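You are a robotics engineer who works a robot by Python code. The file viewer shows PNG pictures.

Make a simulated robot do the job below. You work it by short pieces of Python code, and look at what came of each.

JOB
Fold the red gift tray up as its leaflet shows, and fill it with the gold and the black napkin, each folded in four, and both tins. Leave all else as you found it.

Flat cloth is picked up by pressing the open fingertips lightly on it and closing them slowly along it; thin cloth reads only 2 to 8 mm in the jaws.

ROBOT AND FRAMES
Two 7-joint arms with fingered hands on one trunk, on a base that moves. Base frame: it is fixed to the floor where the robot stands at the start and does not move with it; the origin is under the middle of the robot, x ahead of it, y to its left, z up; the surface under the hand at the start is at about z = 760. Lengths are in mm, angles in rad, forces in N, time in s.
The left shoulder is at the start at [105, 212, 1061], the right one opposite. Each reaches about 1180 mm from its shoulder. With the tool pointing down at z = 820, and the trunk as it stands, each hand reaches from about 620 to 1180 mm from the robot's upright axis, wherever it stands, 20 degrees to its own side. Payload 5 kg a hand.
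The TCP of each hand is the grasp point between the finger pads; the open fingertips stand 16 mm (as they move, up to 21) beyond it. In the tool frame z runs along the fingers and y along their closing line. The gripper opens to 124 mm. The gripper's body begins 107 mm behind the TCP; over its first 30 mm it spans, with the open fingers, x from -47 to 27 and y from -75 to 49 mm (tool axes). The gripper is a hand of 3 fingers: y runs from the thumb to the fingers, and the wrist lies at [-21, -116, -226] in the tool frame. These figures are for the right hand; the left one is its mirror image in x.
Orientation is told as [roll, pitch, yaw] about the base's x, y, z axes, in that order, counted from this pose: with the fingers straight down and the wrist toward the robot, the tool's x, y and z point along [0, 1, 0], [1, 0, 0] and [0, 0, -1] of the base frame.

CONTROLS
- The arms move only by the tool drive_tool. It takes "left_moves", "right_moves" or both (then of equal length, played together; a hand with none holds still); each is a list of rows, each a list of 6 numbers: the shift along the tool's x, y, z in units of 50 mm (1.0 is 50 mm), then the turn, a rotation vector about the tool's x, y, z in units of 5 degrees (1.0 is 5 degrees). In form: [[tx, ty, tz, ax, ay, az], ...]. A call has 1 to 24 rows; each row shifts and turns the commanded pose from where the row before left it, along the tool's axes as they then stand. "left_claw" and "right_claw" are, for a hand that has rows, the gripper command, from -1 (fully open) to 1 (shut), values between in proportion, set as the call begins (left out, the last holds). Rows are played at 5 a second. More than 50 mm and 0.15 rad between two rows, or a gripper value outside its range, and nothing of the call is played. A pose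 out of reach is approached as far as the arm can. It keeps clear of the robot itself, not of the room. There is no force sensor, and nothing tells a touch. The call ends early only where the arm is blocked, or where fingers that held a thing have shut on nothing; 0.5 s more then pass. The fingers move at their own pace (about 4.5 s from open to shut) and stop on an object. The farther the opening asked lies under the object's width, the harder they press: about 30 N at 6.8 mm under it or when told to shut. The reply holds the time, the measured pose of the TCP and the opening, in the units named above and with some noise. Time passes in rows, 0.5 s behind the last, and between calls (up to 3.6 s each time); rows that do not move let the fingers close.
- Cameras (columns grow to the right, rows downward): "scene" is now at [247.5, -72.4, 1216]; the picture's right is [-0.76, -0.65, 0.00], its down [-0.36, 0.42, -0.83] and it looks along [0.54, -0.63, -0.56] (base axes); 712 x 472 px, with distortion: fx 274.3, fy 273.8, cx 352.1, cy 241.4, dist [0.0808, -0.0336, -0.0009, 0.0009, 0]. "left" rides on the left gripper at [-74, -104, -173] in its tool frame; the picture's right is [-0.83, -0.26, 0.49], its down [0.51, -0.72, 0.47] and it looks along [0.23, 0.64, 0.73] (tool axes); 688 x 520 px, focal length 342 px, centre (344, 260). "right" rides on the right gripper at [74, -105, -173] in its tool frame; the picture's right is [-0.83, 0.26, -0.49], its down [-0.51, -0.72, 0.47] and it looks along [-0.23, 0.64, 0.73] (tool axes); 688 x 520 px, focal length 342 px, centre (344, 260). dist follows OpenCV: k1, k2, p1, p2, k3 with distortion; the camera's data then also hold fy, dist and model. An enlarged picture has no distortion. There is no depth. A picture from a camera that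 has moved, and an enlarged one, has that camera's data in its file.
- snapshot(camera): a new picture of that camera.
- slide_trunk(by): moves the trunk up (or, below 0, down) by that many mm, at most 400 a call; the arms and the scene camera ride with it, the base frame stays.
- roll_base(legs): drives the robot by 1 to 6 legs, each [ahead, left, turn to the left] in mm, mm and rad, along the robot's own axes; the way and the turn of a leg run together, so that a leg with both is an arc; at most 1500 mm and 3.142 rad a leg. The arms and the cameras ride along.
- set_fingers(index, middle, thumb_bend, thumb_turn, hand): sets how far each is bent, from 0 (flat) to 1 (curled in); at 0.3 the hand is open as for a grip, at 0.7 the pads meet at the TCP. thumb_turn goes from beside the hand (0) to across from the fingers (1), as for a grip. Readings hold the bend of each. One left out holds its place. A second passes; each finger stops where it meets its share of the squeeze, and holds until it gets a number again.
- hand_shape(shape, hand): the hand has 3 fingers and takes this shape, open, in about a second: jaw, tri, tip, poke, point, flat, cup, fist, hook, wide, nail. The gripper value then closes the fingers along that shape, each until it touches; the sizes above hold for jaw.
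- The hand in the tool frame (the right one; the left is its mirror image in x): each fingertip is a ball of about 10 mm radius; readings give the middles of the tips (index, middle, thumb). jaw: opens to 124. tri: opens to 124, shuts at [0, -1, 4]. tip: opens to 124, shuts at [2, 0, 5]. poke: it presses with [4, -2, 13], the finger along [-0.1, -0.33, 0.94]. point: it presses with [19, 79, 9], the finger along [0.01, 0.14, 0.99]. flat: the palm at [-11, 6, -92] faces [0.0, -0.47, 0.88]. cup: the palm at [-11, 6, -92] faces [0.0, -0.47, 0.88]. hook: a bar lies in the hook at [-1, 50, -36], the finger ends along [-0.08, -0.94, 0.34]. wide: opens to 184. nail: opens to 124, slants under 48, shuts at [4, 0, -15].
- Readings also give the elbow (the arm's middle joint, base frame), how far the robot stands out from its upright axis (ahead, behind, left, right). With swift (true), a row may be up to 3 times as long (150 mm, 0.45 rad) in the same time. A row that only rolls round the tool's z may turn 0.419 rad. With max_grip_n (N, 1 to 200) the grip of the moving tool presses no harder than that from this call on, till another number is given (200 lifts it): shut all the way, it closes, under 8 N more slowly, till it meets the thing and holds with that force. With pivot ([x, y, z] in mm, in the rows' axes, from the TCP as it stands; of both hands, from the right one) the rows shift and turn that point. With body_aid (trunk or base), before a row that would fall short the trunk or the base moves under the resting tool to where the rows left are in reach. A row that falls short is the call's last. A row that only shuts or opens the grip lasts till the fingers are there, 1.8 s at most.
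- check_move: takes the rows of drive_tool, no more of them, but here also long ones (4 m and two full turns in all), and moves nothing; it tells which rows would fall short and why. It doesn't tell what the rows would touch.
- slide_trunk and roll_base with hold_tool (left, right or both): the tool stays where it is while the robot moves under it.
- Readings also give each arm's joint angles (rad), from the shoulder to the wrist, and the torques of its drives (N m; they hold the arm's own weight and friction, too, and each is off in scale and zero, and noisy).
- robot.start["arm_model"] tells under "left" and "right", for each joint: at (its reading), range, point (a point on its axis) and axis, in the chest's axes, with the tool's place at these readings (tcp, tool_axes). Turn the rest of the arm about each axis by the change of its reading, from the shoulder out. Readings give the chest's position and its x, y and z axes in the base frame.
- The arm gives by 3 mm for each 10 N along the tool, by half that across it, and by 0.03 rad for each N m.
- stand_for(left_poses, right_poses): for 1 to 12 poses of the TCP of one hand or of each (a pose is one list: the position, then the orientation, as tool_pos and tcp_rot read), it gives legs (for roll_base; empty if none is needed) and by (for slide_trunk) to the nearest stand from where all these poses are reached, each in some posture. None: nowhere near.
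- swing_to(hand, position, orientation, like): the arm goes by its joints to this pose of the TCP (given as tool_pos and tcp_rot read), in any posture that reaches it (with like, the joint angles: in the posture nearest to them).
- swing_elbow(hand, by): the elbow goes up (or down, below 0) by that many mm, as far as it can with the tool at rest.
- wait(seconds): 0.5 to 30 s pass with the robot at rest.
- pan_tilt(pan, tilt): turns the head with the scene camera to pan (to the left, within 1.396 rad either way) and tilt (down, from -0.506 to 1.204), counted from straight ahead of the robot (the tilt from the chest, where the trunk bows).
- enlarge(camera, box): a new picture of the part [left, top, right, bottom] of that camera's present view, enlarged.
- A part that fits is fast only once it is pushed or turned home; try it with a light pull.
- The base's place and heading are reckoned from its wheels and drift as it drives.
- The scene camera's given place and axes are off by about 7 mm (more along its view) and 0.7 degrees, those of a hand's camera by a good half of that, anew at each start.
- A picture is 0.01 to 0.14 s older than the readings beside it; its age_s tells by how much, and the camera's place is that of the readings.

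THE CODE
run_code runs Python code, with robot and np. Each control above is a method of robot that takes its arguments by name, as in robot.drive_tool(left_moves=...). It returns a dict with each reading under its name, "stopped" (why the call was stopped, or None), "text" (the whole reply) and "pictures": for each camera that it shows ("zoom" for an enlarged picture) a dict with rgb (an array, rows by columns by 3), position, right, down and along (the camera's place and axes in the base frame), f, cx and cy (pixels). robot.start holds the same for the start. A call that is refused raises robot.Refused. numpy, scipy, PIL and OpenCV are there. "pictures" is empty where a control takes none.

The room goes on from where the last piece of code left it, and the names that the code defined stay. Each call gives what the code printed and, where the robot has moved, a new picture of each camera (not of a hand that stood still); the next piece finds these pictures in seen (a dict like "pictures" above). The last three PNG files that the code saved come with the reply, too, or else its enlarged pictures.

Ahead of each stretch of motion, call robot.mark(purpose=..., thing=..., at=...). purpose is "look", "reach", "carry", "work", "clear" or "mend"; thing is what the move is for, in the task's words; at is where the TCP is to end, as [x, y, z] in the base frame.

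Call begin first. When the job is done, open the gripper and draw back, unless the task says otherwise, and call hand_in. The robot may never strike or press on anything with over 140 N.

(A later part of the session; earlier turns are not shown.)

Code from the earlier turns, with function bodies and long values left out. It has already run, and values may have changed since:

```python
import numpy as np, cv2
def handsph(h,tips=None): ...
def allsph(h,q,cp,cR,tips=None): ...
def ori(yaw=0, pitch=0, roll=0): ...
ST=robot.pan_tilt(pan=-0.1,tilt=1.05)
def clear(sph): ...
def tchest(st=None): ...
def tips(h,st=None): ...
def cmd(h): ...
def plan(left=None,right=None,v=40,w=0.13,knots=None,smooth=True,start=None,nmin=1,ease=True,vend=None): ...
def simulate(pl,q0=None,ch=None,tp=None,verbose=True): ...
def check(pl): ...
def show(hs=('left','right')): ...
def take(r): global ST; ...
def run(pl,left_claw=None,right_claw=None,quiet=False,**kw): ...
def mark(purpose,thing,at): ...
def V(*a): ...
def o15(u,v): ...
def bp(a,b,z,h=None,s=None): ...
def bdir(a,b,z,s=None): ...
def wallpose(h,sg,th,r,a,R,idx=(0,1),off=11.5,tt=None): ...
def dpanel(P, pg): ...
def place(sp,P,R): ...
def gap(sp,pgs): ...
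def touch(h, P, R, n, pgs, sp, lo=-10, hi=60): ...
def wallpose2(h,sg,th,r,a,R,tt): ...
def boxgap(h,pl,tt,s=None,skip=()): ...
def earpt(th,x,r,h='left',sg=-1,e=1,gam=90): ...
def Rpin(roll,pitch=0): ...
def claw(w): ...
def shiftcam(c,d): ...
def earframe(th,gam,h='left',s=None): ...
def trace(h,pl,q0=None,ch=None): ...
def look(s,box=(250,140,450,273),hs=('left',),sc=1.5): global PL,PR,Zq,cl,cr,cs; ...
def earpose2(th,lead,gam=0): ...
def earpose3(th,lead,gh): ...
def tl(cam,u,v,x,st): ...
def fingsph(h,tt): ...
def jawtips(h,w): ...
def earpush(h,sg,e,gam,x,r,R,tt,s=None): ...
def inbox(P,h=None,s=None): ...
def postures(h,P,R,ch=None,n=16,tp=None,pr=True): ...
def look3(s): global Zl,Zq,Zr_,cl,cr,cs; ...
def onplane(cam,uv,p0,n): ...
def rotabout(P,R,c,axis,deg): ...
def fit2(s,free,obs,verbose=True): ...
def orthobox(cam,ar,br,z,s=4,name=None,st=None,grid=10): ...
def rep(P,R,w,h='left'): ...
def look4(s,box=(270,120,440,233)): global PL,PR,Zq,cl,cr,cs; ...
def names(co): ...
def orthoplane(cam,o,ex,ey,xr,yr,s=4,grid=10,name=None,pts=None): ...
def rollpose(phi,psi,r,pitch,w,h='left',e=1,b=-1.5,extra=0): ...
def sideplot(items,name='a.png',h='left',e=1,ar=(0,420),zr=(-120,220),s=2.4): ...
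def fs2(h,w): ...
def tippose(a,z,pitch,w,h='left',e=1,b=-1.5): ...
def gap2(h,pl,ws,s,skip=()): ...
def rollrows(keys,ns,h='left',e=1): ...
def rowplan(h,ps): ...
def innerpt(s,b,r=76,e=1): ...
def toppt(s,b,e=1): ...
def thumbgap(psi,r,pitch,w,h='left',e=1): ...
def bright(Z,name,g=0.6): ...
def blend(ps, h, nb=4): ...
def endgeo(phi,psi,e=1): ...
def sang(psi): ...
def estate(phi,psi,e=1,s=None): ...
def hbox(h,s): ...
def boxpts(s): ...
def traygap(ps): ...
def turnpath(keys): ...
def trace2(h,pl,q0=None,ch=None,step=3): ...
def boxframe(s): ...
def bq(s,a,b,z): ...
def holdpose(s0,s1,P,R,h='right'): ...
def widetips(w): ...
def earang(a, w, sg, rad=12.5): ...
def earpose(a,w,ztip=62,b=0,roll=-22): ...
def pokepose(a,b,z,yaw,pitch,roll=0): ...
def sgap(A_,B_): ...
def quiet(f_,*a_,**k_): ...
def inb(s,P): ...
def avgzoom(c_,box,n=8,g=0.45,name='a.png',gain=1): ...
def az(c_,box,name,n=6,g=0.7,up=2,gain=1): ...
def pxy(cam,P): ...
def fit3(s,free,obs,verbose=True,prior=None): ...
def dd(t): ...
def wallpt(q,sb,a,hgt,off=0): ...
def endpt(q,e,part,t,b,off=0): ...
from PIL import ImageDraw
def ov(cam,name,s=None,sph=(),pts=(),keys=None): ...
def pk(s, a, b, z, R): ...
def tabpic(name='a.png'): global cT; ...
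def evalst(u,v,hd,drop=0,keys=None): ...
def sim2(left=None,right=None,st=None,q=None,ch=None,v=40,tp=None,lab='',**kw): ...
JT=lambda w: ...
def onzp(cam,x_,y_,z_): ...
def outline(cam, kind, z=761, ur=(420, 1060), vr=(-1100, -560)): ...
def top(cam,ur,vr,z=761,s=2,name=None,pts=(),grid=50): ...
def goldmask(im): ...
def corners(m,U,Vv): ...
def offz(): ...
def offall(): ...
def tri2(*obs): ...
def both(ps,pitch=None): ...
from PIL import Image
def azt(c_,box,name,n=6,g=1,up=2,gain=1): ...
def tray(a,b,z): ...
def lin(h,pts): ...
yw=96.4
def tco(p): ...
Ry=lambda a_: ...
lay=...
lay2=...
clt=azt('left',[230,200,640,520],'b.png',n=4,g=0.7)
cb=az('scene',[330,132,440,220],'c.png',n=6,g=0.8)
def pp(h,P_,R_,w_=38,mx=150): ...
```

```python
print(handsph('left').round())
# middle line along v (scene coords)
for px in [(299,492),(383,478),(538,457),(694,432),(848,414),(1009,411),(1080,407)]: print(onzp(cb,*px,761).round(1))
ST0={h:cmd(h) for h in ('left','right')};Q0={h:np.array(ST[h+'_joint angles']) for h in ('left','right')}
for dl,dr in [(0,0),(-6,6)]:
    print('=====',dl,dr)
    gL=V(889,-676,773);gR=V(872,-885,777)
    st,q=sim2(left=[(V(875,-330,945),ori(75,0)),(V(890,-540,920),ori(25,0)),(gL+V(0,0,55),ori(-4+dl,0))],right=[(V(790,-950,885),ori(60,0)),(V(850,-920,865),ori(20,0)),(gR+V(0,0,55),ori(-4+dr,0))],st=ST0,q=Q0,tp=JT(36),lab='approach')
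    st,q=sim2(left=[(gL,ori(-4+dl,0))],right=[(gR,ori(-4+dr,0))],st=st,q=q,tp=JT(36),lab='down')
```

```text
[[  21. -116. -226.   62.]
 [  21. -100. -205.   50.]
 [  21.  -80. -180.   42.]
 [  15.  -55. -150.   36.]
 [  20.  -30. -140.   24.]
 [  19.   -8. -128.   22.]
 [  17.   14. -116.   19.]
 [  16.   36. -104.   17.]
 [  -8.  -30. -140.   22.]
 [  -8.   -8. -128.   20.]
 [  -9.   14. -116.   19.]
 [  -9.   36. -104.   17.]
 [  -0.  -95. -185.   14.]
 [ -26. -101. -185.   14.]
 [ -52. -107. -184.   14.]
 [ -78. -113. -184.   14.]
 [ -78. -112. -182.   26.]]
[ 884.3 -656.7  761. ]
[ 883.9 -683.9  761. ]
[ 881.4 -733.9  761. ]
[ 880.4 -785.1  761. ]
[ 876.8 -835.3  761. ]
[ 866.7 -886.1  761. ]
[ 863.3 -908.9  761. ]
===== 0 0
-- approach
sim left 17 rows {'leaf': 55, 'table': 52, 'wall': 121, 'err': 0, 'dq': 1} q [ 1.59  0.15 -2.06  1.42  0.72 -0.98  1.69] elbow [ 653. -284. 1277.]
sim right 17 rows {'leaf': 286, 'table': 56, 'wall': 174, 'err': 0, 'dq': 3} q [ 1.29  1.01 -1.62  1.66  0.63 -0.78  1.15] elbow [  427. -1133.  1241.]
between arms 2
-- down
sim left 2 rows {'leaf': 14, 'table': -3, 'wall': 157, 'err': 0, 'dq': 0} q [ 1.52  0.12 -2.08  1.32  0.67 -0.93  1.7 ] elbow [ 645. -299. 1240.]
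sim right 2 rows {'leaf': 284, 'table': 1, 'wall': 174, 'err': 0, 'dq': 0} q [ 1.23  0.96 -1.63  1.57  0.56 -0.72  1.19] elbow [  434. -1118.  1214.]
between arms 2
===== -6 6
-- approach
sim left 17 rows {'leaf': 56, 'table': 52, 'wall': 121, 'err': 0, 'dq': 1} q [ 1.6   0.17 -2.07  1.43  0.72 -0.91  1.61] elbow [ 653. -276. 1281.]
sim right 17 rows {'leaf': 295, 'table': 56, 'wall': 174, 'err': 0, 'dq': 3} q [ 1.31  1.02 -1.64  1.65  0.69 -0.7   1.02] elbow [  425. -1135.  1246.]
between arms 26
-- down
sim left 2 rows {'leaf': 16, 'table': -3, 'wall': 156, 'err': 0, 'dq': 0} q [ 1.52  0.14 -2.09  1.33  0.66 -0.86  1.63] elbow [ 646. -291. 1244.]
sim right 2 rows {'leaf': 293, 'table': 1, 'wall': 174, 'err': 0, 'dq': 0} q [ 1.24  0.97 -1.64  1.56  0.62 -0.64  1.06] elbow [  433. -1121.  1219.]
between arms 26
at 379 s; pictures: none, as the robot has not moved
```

```python
yl,yr=-7,0
gL=V(888,-675,773);gR=V(873,-886,777)
st,q=sim2(left=[(V(875,-330,945),ori(75,0)),(V(890,-540,920),ori(25,0)),(gL+V(0,0,55),ori(yl,0))],right=[(V(790,-950,885),ori(60,0)),(V(850,-920,865),ori(20,0)),(gR+V(0,0,55),ori(yr,0))],st=ST0,q=Q0,tp=JT(36),lab='approach')
oo=[o for o in postures('left',*st['left'],n=31,tp=jawtips('left',36),pr=False) if 48<=o[0]<=62]
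for o in oo: print(round(o[0]),o[1].round(2),o[2].round())
q=dict(q);q['left']=oo[0][1]
def two(ds,ps=None):
    ps=ps or [0]*len(ds)
    return dict(left=[(gL+d,ori(yl,-0.2+p)) for d,p in zip(ds,ps)],right=[(gR+d,ori(yr,-0.3+p)) for d,p in zip(ds,ps)])
st,q=sim2(**two([V(0,0,-2)]),st=st,q=q,tp=JT(36),lab='down')
st,q=sim2(**two([V(0,0,60),V(-10,0,125),V(-30,0,135)]),st=st,q=q,tp=JT(0),lab='lift')
st,q=sim2(**two([V(10,0,110),V(60,0,75),V(95,0,12)],[0,-4,-8]),st=st,q=q,tp=JT(0),lab='lay')
st,q=sim2(left=[(gL+V(95,0,50),ori(-15,0)),(V(950,-740,850),ori(-55,0)),(V(920,-785,820),ori(-94,0))],right=[(gR+V(95,0,50),ori(0,0)),(V(900,-1000,860),ori(10,0)),(V(800,-1080,880),ori(20,0))],st=st,q=q,tp=JT(36),lab='to 2nd')
st,q=sim2(left=[(V(920,-785,771),ori(-94,0))],st=st,q=q,tp=JT(36),lab='down')
st,q=sim2(left=[(V(920,-785,915),ori(-94,0))],st=st,q=q,tp=JT(0),lab='up')
st,q=sim2(left=[(V(910,-700,965),ori(-50,0)),(V(890,-540,1000),ori(10,0)),(V(875,-370,1005),ori(65,0)),(tray(-50,0,990),ori(yw,0))],st=st,q=q,tp=JT(0),lab='carry')
st,q=sim2(left=lay[:2]+lay2,st=st,q=q,tp=JT(0),lab='lay')
```

```text
-- approach
sim left 17 rows {'leaf': 55, 'table': 52, 'wall': 121, 'err': 0, 'dq': 1} q [ 1.6   0.17 -2.06  1.43  0.72 -0.95  1.65] elbow [ 653. -279. 1279.]
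sim right 17 rows {'leaf': 293, 'table': 56, 'wall': 174, 'err': 0, 'dq': 3} q [ 1.3   1.02 -1.63  1.65  0.67 -0.73  1.06] elbow [  426. -1134.  1244.]
between arms 18
50 [ 1.79  0.02 -2.37  1.43  0.83 -0.77  1.89] [ 662. -340. 1360.]
60 [ 1.7   0.1  -2.23  1.43  0.78 -0.85  1.78] [ 661. -309. 1325.]
-- down
sim left 2 rows {'leaf': 42, 'table': -5, 'wall': 157, 'err': 0, 'dq': 1} q [ 1.69 -0.   -2.4   1.33  0.78 -0.74  1.91] elbow [ 658. -353. 1313.]
sim right 2 rows {'leaf': 291, 'table': -1, 'wall': 173, 'err': 0, 'dq': 0} q [ 1.24  0.96 -1.64  1.55  0.61 -0.66  1.1 ] elbow [  434. -1119.  1217.]
between arms 18
-- lift
sim left 6 rows {'leaf': 42, 'table': -5, 'wall': 157, 'err': 0, 'dq': 1} q [ 1.93  0.07 -2.34  1.61  0.9  -0.84  1.9 ] elbow [ 659. -321. 1429.]
sim right 6 rows {'leaf': 291, 'table': -1, 'wall': 173, 'err': 0, 'dq': 1} q [ 1.39  1.12 -1.62  1.83  0.75 -0.84  1.03] elbow [  395. -1162.  1282.]
between arms 18
-- lay
sim left 6 rows {'leaf': 87, 'table': 8, 'wall': 48, 'err': 0, 'dq': 2} q [ 1.62 -0.07 -2.33  0.89  1.39 -0.63  1.2 ] elbow [ 650. -386. 1281.]
sim right 6 rows {'leaf': 294, 'table': 12, 'wall': 64, 'err': 0, 'dq': 2} q [ 1.35  0.76 -1.66  1.19  1.09 -0.7   0.67] elbow [  514. -1052.  1222.]
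between arms 14
-- to 2nd
sim left 14 rows {'leaf': 66, 'table': 5, 'wall': 48, 'err': 0, 'dq': 4} q [ 1.39 -0.11 -1.71  0.58  2.09 -0.9  -1.22] elbow [ 622. -415. 1199.]
sim right 14 rows {'leaf': 332, 'table': 9, 'wall': 64, 'err': 0, 'dq': 1} q [ 1.39  1.32 -1.7   1.56  1.62 -0.46 -0.21] elbow [  310. -1200.  1310.]
between arms 14
-- down
sim left 2 rows {'leaf': 42, 'table': -5, 'wall': 89, 'err': 0, 'dq': 2} q [ 1.31 -0.24 -1.66  0.28  2.13 -0.95 -1.41] elbow [ 593. -475. 1172.]
sim right 2 rows {'leaf': 520, 'table': 104, 'wall': 244, 'err': 0, 'dq': 0} q [ 1.39  1.32 -1.7   1.56  1.62 -0.46 -0.21] elbow [  310. -1200.  1310.]
between arms 223
-- up
sim left 6 rows {'leaf': 42, 'table': -5, 'wall': 89, 'err': 0, 'dq': 1} q [ 1.53 -0.01 -1.73  0.82  2.08 -0.9  -1.04] elbow [ 647. -368. 1257.]
sim right 6 rows {'leaf': 520, 'table': 104, 'wall': 244, 'err': 0, 'dq': 0} q [ 1.39  1.32 -1.7   1.56  1.62 -0.46 -0.21] elbow [  310. -1200.  1310.]
between arms 217
-- carry
sim left 27 rows {'leaf': 131, 'table': 139, 'wall': 89, 'err': 0, 'dq': 4} q [ 2.    0.61 -2.29  1.6   1.45 -1.56  2.65] elbow [ 587.  -73. 1445.]
sim right 27 rows {'leaf': 520, 'table': 104, 'wall': 244, 'err': 0, 'dq': 0} q [ 1.39  1.32 -1.7   1.56  1.62 -0.46 -0.21] elbow [  310. -1200.  1310.]
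between arms 220
-- lay
sim left 9 rows {'leaf': 63, 'table': 13, 'wall': 113, 'err': 0, 'dq': 1} q [ 1.72  0.64 -2.36  1.38  1.31 -1.27  2.61] elbow [ 585.  -61. 1330.]
sim right 9 rows {'leaf': 520, 'table': 104, 'wall': 244, 'err': 0, 'dq': 0} q [ 1.39  1.32 -1.7   1.56  1.62 -0.46 -0.21] elbow [  310. -1200.  1310.]
between arms 273
at 379 s; pictures: none, as the robot has not moved
```

```python
pl=plan(left=[(V(875,-330,945),ori(75,0)),(V(890,-540,920),ori(25,0)),(gL+V(0,0,60),ori(yl,-0.2))],right=[(V(790,-950,885),ori(60,0)),(V(850,-925,865),ori(20,0)),(gR+V(0,0,60),ori(yr,-0.3))],v=40)
simulate(pl,tp=JT(36));c_=check(pl)
if 'every row' in c_['text']:
    mark('reach','black napkin',gL)
    run(pl,left_claw=claw(36),right_claw=claw(36))
    clt=azt('left',[150,120,688,520],'b.png',n=3,g=0.7)
    crt=azt('right',[0,120,538,520],'a.png',n=3,g=0.7)
    top(clt,(780,980),(-930,-630),z=760,s=3,name='t2.png',grid=20,pts=[p[:2] for p in tips('left')])
    top(crt,(780,980),(-930,-630),z=763,s=3,name='t1.png',grid=20,pts=[p[:2] for p in tips('right')])
    a=Image.open('t2.png');b=Image.open('t1.png')
    im=Image.new('RGB',(a.size[0],a.size[1]*2));im.paste(a,(0,0));im.paste(b,(0,a.size[1]))
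    Image.open('a.png').save('a.png');Image.open('b.png').save('b.png');im.save('t.png')
```

```text
sim left 17 rows {'leaf': 59, 'table': 57, 'wall': 121, 'err': 0, 'dq': 1} q [ 1.6   0.17 -2.06  1.43  0.73 -0.95  1.64] elbow [ 653. -278. 1282.]
sim right 17 rows {'leaf': 294, 'table': 61, 'wall': 173, 'err': 0, 'dq': 3} q [ 1.32  1.02 -1.64  1.65  0.69 -0.73  1.05] elbow [  426. -1135.  1247.]
between arms 18
check: every row is in reach
left fingertips at the last pose, as now bent (base frame): [[629.0, -949.0, 828.0], [640.0, -929.0, 828.0], [593.0, -922.0, 829.0]]
right fingertips at the last pose, as now bent (base frame): [[558.0, -1129.0, 832.0], [551.0, -1152.0, 832.0], [499.0, -1116.0, 833.0]]
left tcp [ 887.6 -674.9  832.3] off cmd [-0.4  0.1 -0.7] [ 0.3  0.2 -0.2] w 34.8 jaw bend [0.58, 0.58, 0.59, 1.0]
   tips [[914.0, -686.3, 826.9], [917.8, -663.0, 826.8], [858.1, -671.3, 828.4]] tool [[-8.0, 27.7, 5.2], [15.5, 28.5, 5.4], [-0.2, -29.7, 4.1]]
   q [1.61, 0.17, -2.06, 1.43, 0.73, -0.95, 1.64] tq [48.0, -4.6, 20.0, 3.0, -1.4, 0.3, 0.2] elbow [ 653. -278. 1283.] {'leaf': 60, 'table': 56, 'wall': 157}
right tcp [ 873.2 -886.   837.6] off cmd [ 0.2 -0.   0.6] [0.1 0.1 0. ] w 36.4 jaw bend [0.59, 0.58, 0.58, 1.0]
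   tips [[900.6, -878.3, 832.5], [901.5, -900.9, 832.5], [844.4, -885.0, 834.6]] tool [[7.7, 27.5, 4.9], [-14.9, 28.4, 4.9], [1.0, -28.8, 3.2]]
   q [1.32, 1.02, -1.64, 1.66, 0.7, -0.73, 1.05] tq [30.6, 12.7, 18.4, -0.7, -0.5, 0.6, 0.8] elbow [  427. -1136.  1248.] {'leaf': 294, 'table': 62, 'wall': 173}
t 383.3 between arms 18 stopped None
at 383 s; pictures: scene, right, left, a.png, b.png, t.png
```

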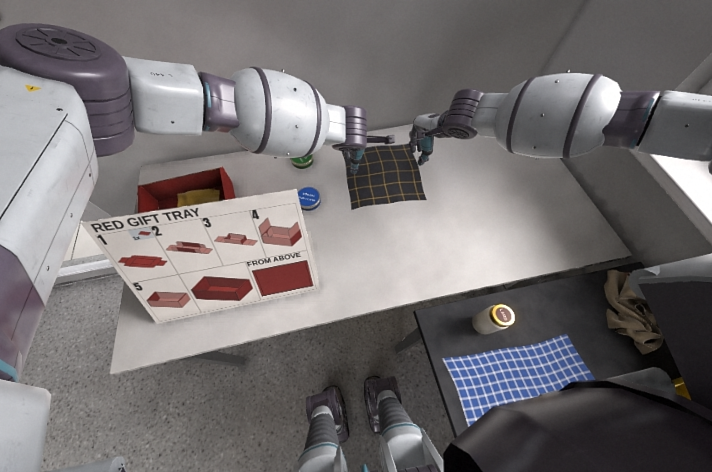

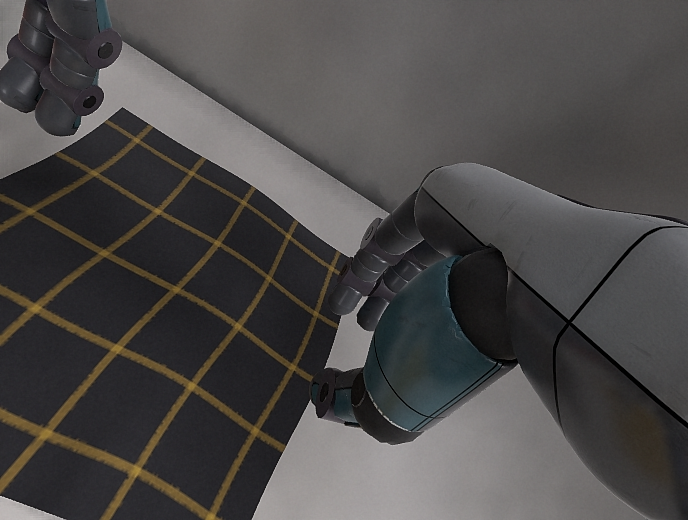

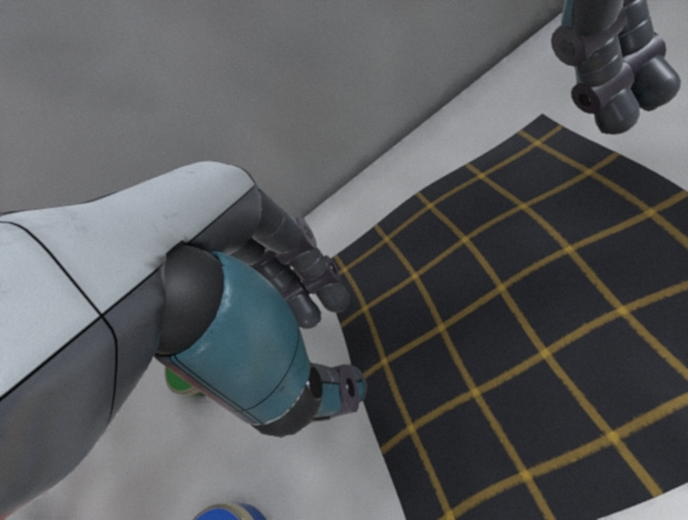

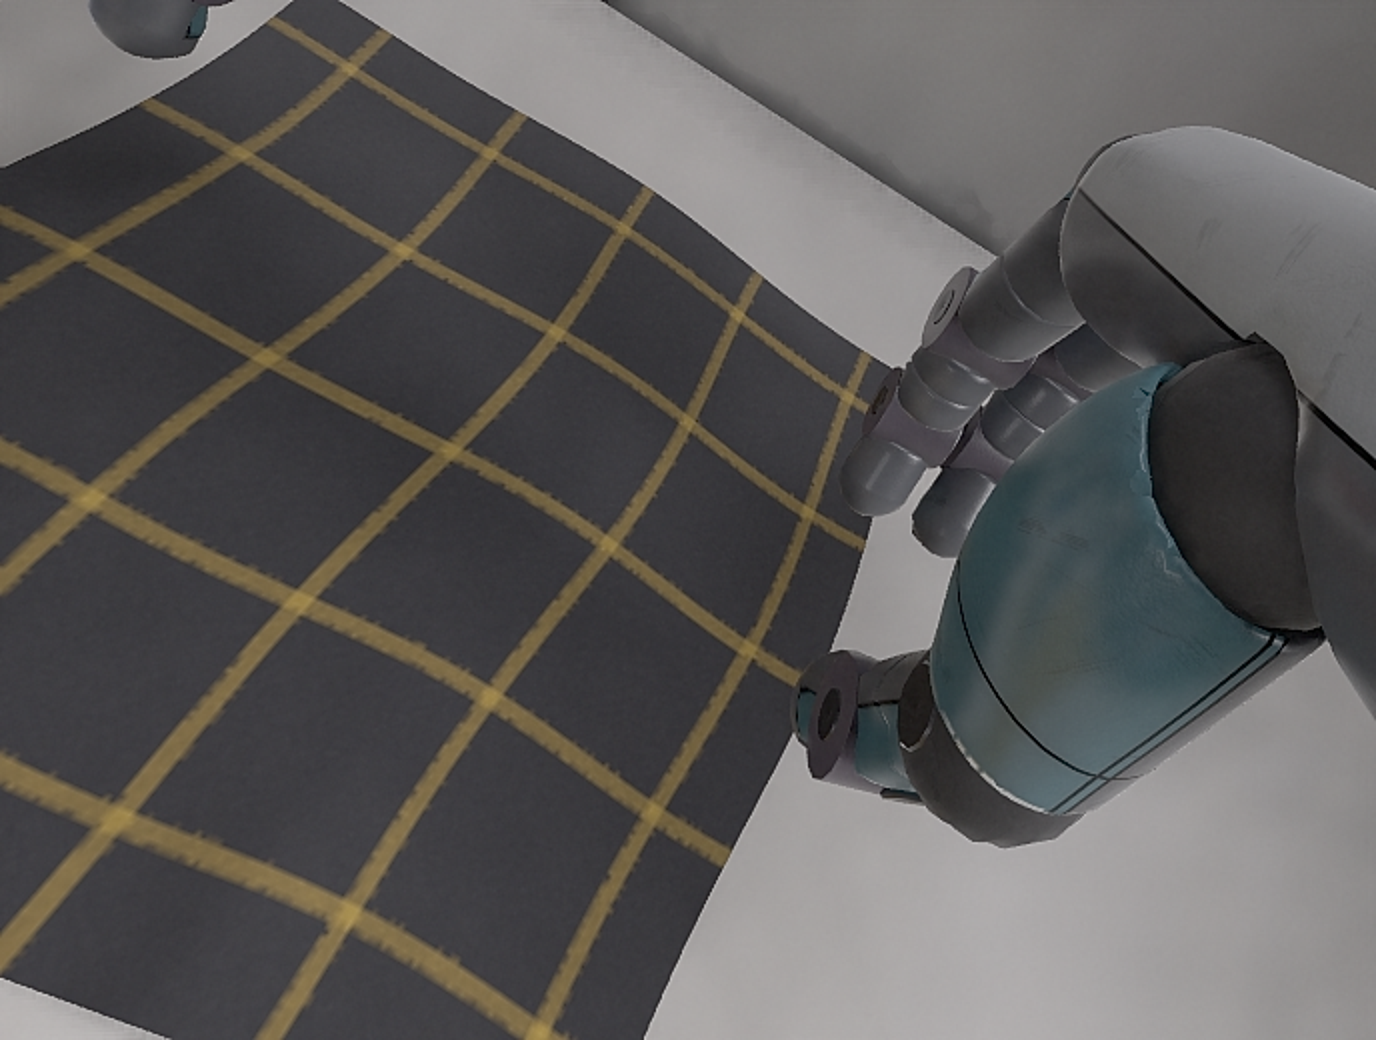

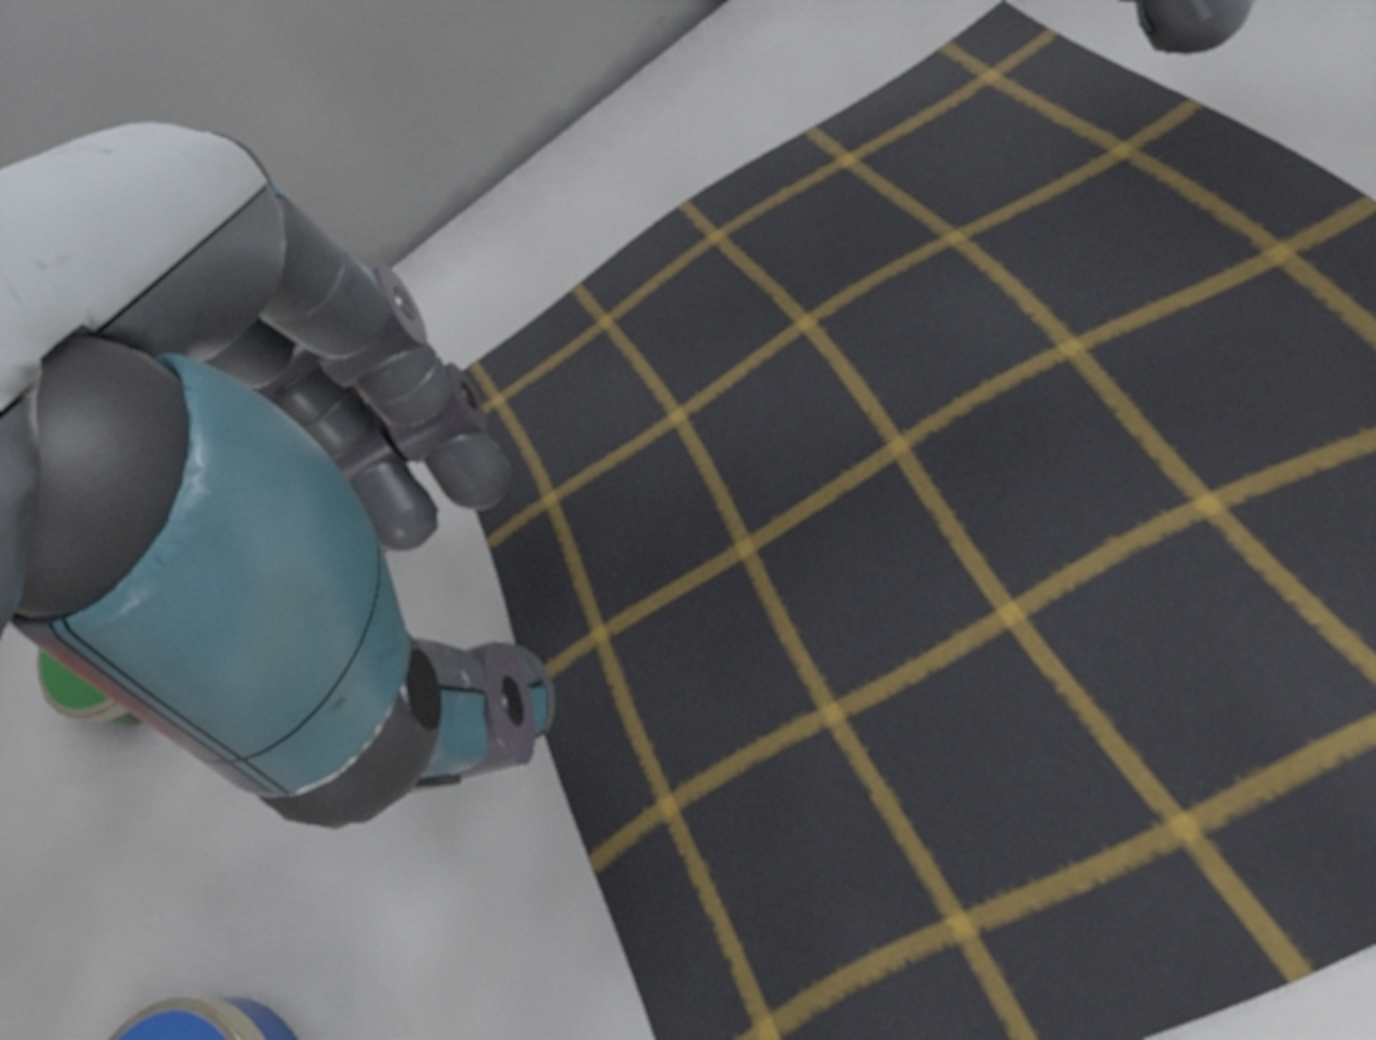

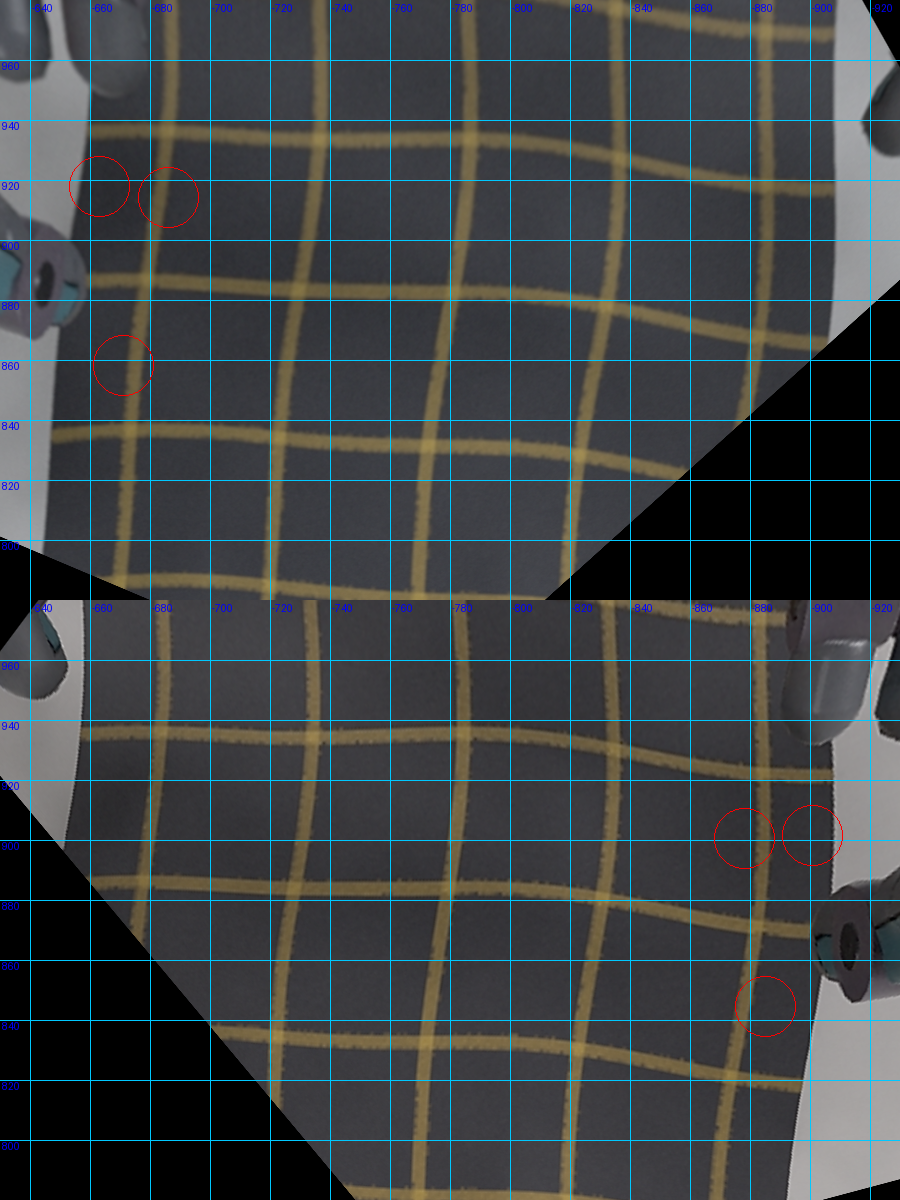

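```python
rr=take(robot.swing_elbow(hand='left',by=75));print(rr['stopped']);show(('left',))
gL=V(885.2,-675.5,773);gR=V(870.2,-885,777)
pl=plan(left=[(gL+V(0,0,2.5),ori(yl,-0.2))],right=[(gR+V(0,0,3),ori(yr,-0.3))],v=16)
simulate(pl,tp=JT(36))
tqL=np.array(ST['left_joint torques']);tqR=np.array(ST['right_joint torques'])
run(pl,quiet=True);offall()
print((np.array(ST['left_joint torques'])-tqL).round(2),(np.array(ST['right_joint torques'])-tqR).round(2))
show(('left',))
```

```text
None
left tcp [ 888.6 -674.4  832.9] off cmd [ 0.6  0.6 -0.1] [ 0.   0.1 -0.1] w 34.8 jaw bend [0.58, 0.58, 0.59, 1.0]
   tips [[915.1, -685.8, 827.6], [918.8, -662.6, 827.4], [859.1, -670.9, 828.9]] tool [[-8.0, 27.7, 5.2], [15.5, 28.5, 5.4], [-0.2, -29.7, 4.1]]
   q [1.78, 0.05, -2.33, 1.43, 0.84, -0.79, 1.84] tq [47.4, -3.0, 17.3, -0.3, -1.2, 0.0, 0.1] elbow [ 662. -330. 1354.] {'leaf': 87, 'table': 57, 'wall': 157}
t 384.5 between arms 17 stopped None
sim left 6 rows {'leaf': 41, 'table': -1, 'wall': 157, 'err': 0, 'dq': 0} q [ 1.68  0.02 -2.35  1.35  0.77 -0.77  1.88] elbow [ 659. -342. 1308.]
sim right 6 rows {'leaf': 290, 'table': 4, 'wall': 173, 'err': 0, 'dq': 0} q [ 1.25  0.97 -1.65  1.57  0.61 -0.67  1.11] elbow [  433. -1122.  1221.]
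between arms 16
left dz 0.9 z 776.4 rot(tool) [-0.03  0.23  0.1 ] w 35.0 tips [[-8.0, 27.7, 5.2], [15.5, 28.5, 5.4], [-0.2, -29.7, 4.1]]
right dz 0.5 z 780.5 rot(tool) [ 0.1   0.11 -0.12] w 36.6 tips [[7.7, 27.5, 4.9], [-16.0, 27.3, 5.0], [1.0, -28.8, 3.2]]
[-2.04 -1.8   0.04  2.82 -0.09  0.15  0.  ] [ 0.28  0.61 -0.9   0.09 -0.01  0.19 -0.02]
left tcp [ 885.  -675.7  776.4] off cmd [-0.2 -0.2  0.9] [ 0.2 -0.1 -0.1] w 35.0 jaw bend [0.58, 0.58, 0.59, 1.0]
   tips [[911.5, -687.0, 771.1], [915.2, -663.8, 771.0], [855.5, -672.2, 772.4]] tool [[-8.0, 27.7, 5.2], [15.5, 28.5, 5.4], [-0.2, -29.7, 4.1]]
   q [1.57, 0.11, -2.15, 1.35, 0.7, -0.87, 1.71] tq [45.4, -4.8, 17.3, 2.5, -1.3, 0.2, 0.1] elbow [ 650. -302. 1260.] {'leaf': 22, 'table': -1, 'wall': 161}
t 386.1 between arms 16 stopped None
at 386 s; pictures: scene, right, left
```

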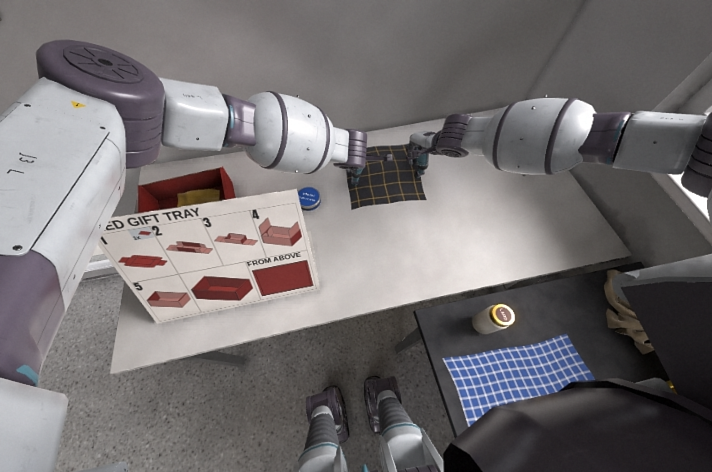

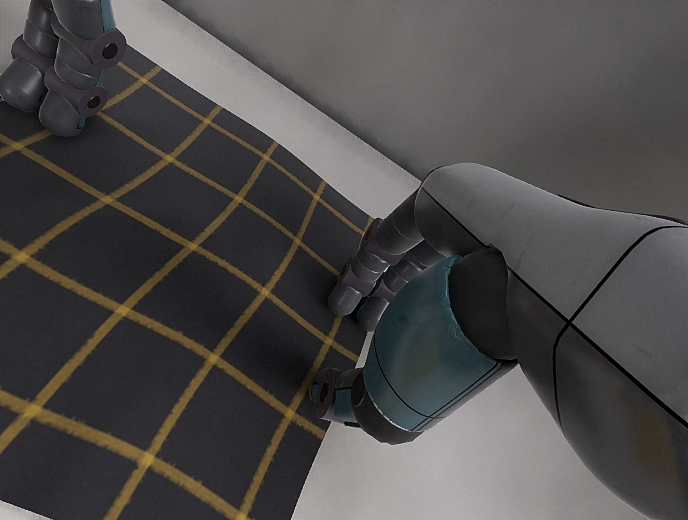

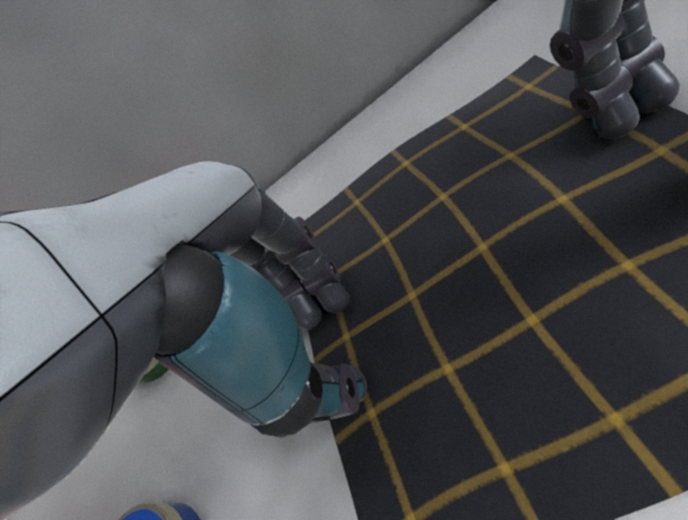

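```python
def lin2(L,R_): return {'left':[cmd('left')]+list(L),'right':[cmd('right')]+list(R_)}
tqL=np.array(ST['left_joint torques']);tqR=np.array(ST['right_joint torques'])
RLb,RRb=ori(yl,-0.2),ori(yr,-0.3)
run(lin2([(gL+V(0,0,0),RLb),(gL+V(0,0,-2),RLb)],[(gR+V(0,0,0.5),RRb),(gR+V(0,0,-1.5),RRb)]),quiet=True);offall()
print((np.array(ST['left_joint torques'])-tqL).round(2),(np.array(ST['right_joint torques'])-tqR).round(2))
show(('left',))
```

```text
left dz 4.5 z 775.5 rot(tool) [-0.2  0.   0.1] w 36.4 tips [[-9.5, 27.0, 5.3], [15.5, 27.9, 5.4], [-0.2, -29.7, 4.1]]
right dz 3.8 z 779.3 rot(tool) [-0.3   0.23 -0.12] w 37.6 tips [[7.9, 26.5, 4.3], [-16.2, 27.4, 3.9], [1.0, -28.8, 3.2]]
[-6.69  0.18 -2.8   1.72  1.04  0.11 -0.24] [-5.48  0.38 -3.58  0.14  0.6  -0.42 -0.13]
left tcp [ 885.6 -675.   775.5] off cmd [0.4 0.5 4.5] [-0.  -0.2 -0.1] w 36.4 jaw bend [0.59, 0.59, 0.58, 1.0]
   tips [[911.2, -687.8, 770.2], [915.2, -663.1, 770.1], [856.1, -671.6, 771.4]] tool [[-9.5, 27.0, 5.3], [15.5, 27.9, 5.4], [-0.2, -29.7, 4.1]]
   q [1.52, 0.14, -2.08, 1.34, 0.66, -0.9, 1.66] tq [38.7, -4.6, 14.5, 4.2, -0.3, 0.3, -0.1] elbow [ 645. -293. 1242.] {'leaf': 15, 'table': 0, 'wall': 160}
t 386.9 between arms 17 stopped None
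at 387 s; pictures: scene
```

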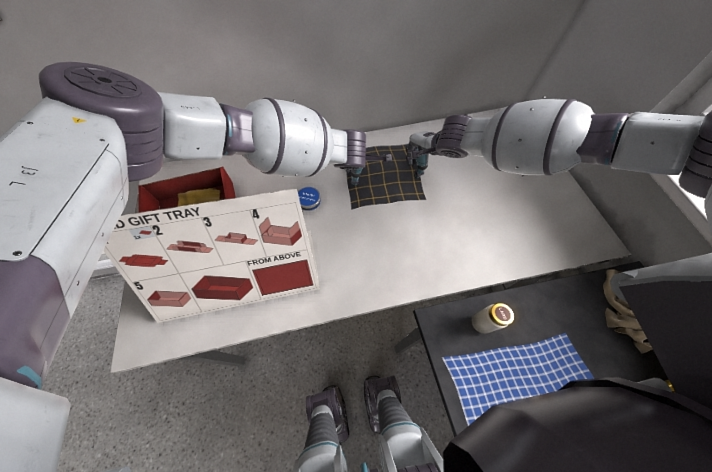

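```python
ch=tchest();sp=np.vstack(allsph('left',np.array(ST['left_joint angles']),*ch,ST['left_fingertips']))
ds=[clear(sp[i:i+1])['leaf'] for i in range(len(sp))];i=int(np.argmin(ds));print(sp[i].round(),ds[i])
for q3 in (-2.05,-2.0,-1.95):
    oo=postures('left',*cmd('left'),n=61,tp=jawtips('left',36),pr=False) if q3==-2.05 else oo
    o=min(oo,key=lambda o:abs(o[1][2]-q3));print(o[1].round(2),o[3])
cs=az('scene',[220,90,340,210],'c.png',n=3,g=0.8)
pr_=pxy(cs,sp[:,:3]);I=Image.open('c.png');D=ImageDraw.Draw(I)
for (x_,y_),s_ in zip(pr_,sp):
    d_=(s_[:3]-cs['position'])@cs['along'];rr_=s_[3]/d_*cs['f']*cs['up']
    D.ellipse([x_-rr_,y_-rr_,x_+rr_,y_+rr_],outline=(0,255,0))
I.save('c.png')
```

```text
[ 726. -515. 1088.   66.] 14.65603940809909
[ 1.53  0.12 -2.11  1.33  0.67 -0.88  1.69] {'leaf': np.float64(14.856383273252249), 'table': np.float64(-5.095391432002316), 'wall': np.float64(159.75775081441316)}
[ 1.44  0.17 -1.96  1.33  0.61 -0.95  1.57] {'leaf': np.float64(-2.2735025144119305), 'table': np.float64(-5.095391432002543), 'wall': np.float64(159.75775081441304)}
[ 1.44  0.17 -1.96  1.33  0.61 -0.95  1.57] {'leaf': np.float64(-2.2735025144119305), 'table': np.float64(-5.095391432002543), 'wall': np.float64(159.75775081441304)}
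at 387 s; pictures: c.png
```

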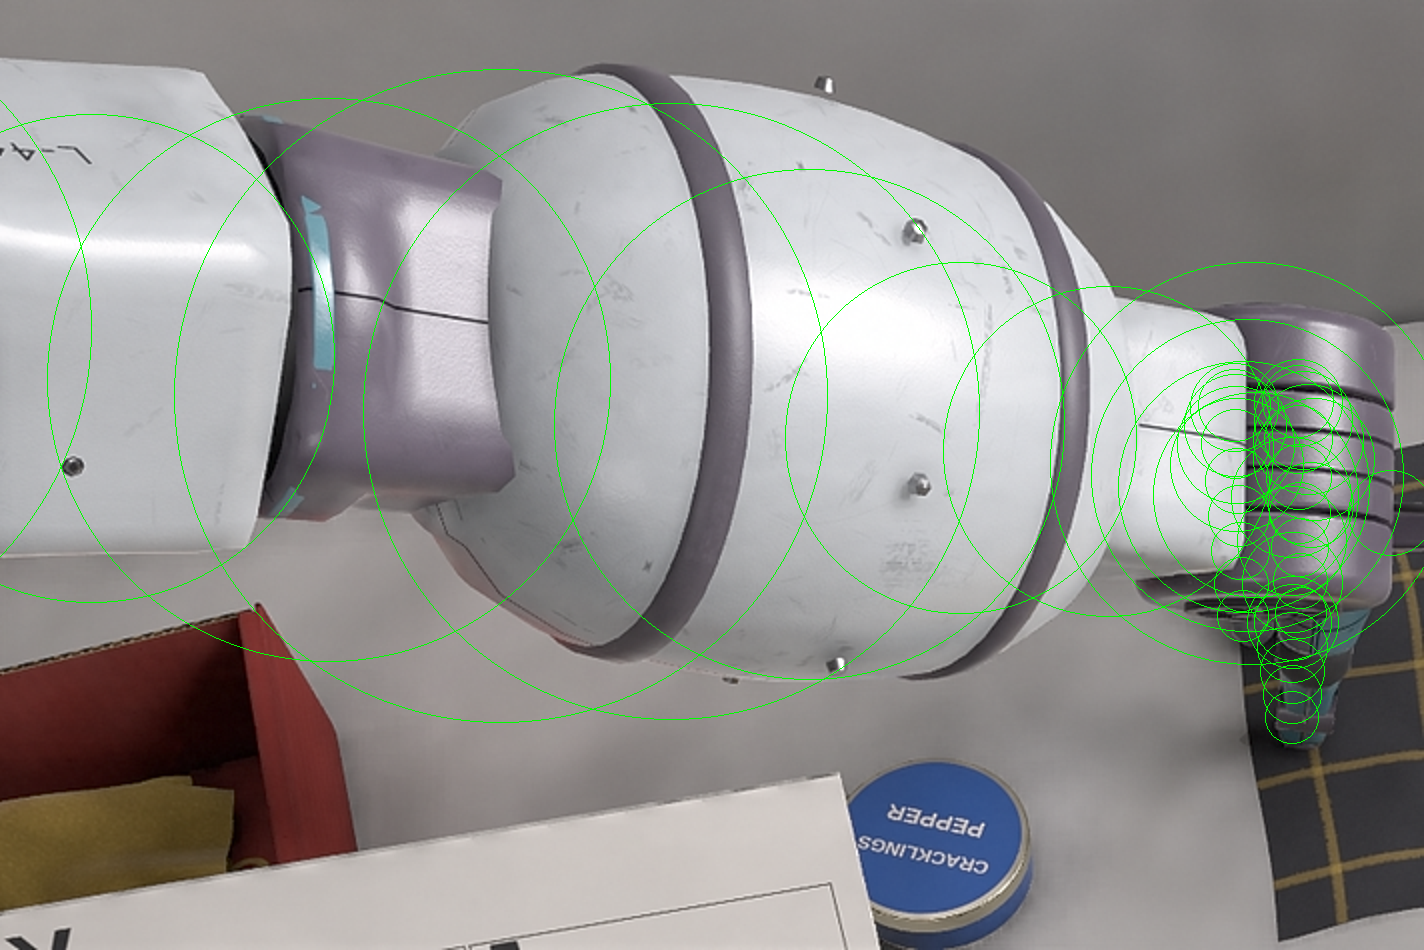

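```python
RLb,RRb=ori(yl,0.0),ori(yr,0.2)
pLb,pRb=gL+V(0,0,-1.2),gR+V(0,0,-1.2)
mark('work','black napkin',pLb)
run(lin2([(pLb,RLb)]*9,[(pRb,RRb)]*9),left_claw=1,right_claw=1,max_grip_n=20,quiet=True);offall()
show(('left',))
clt=azt('left',[250,100,688,450],'b.png',n=3,g=0.6)
crt=azt('right',[0,100,438,450],'a.png',n=3,g=0.6)
```

```text
left dz 4.0 z 775.8 rot(tool) [ 0.29 -0.17  0.1 ] w 0.0 tips [[-8.9, 1.7, 4.6], [15.9, 1.3, 4.6], [0.6, -7.8, 3.3]]
right dz 4.0 z 779.8 rot(tool) [ 0.2   0.29 -0.12] w 0.0 tips [[10.0, 3.6, 5.4], [-15.5, 2.0, 4.1], [-1.1, -6.8, 4.0]]
left tcp [ 883.4 -676.3  775.8] off cmd [-1.8 -0.8  4. ] [-0.1  0.3 -0.1] w 0.0 jaw bend [0.7, 0.72, 0.7, 1.0]
   tips [[884.0, -685.3, 771.2], [886.6, -660.7, 771.1], [875.7, -674.7, 772.5]] tool [[-8.9, 1.7, 4.6], [15.9, 1.3, 4.6], [0.6, -7.8, 3.3]]
   q [1.5, 0.15, -2.05, 1.34, 0.65, -0.92, 1.64] tq [43.4, -3.0, 15.8, 2.6, -1.2, -0.2, 0.1] elbow [ 643. -288. 1235.] {'leaf': 12, 'table': 1, 'wall': 161}
t 389.2 between arms 17 stopped None
at 390 s; pictures: scene, right, left, b.png, a.png
```

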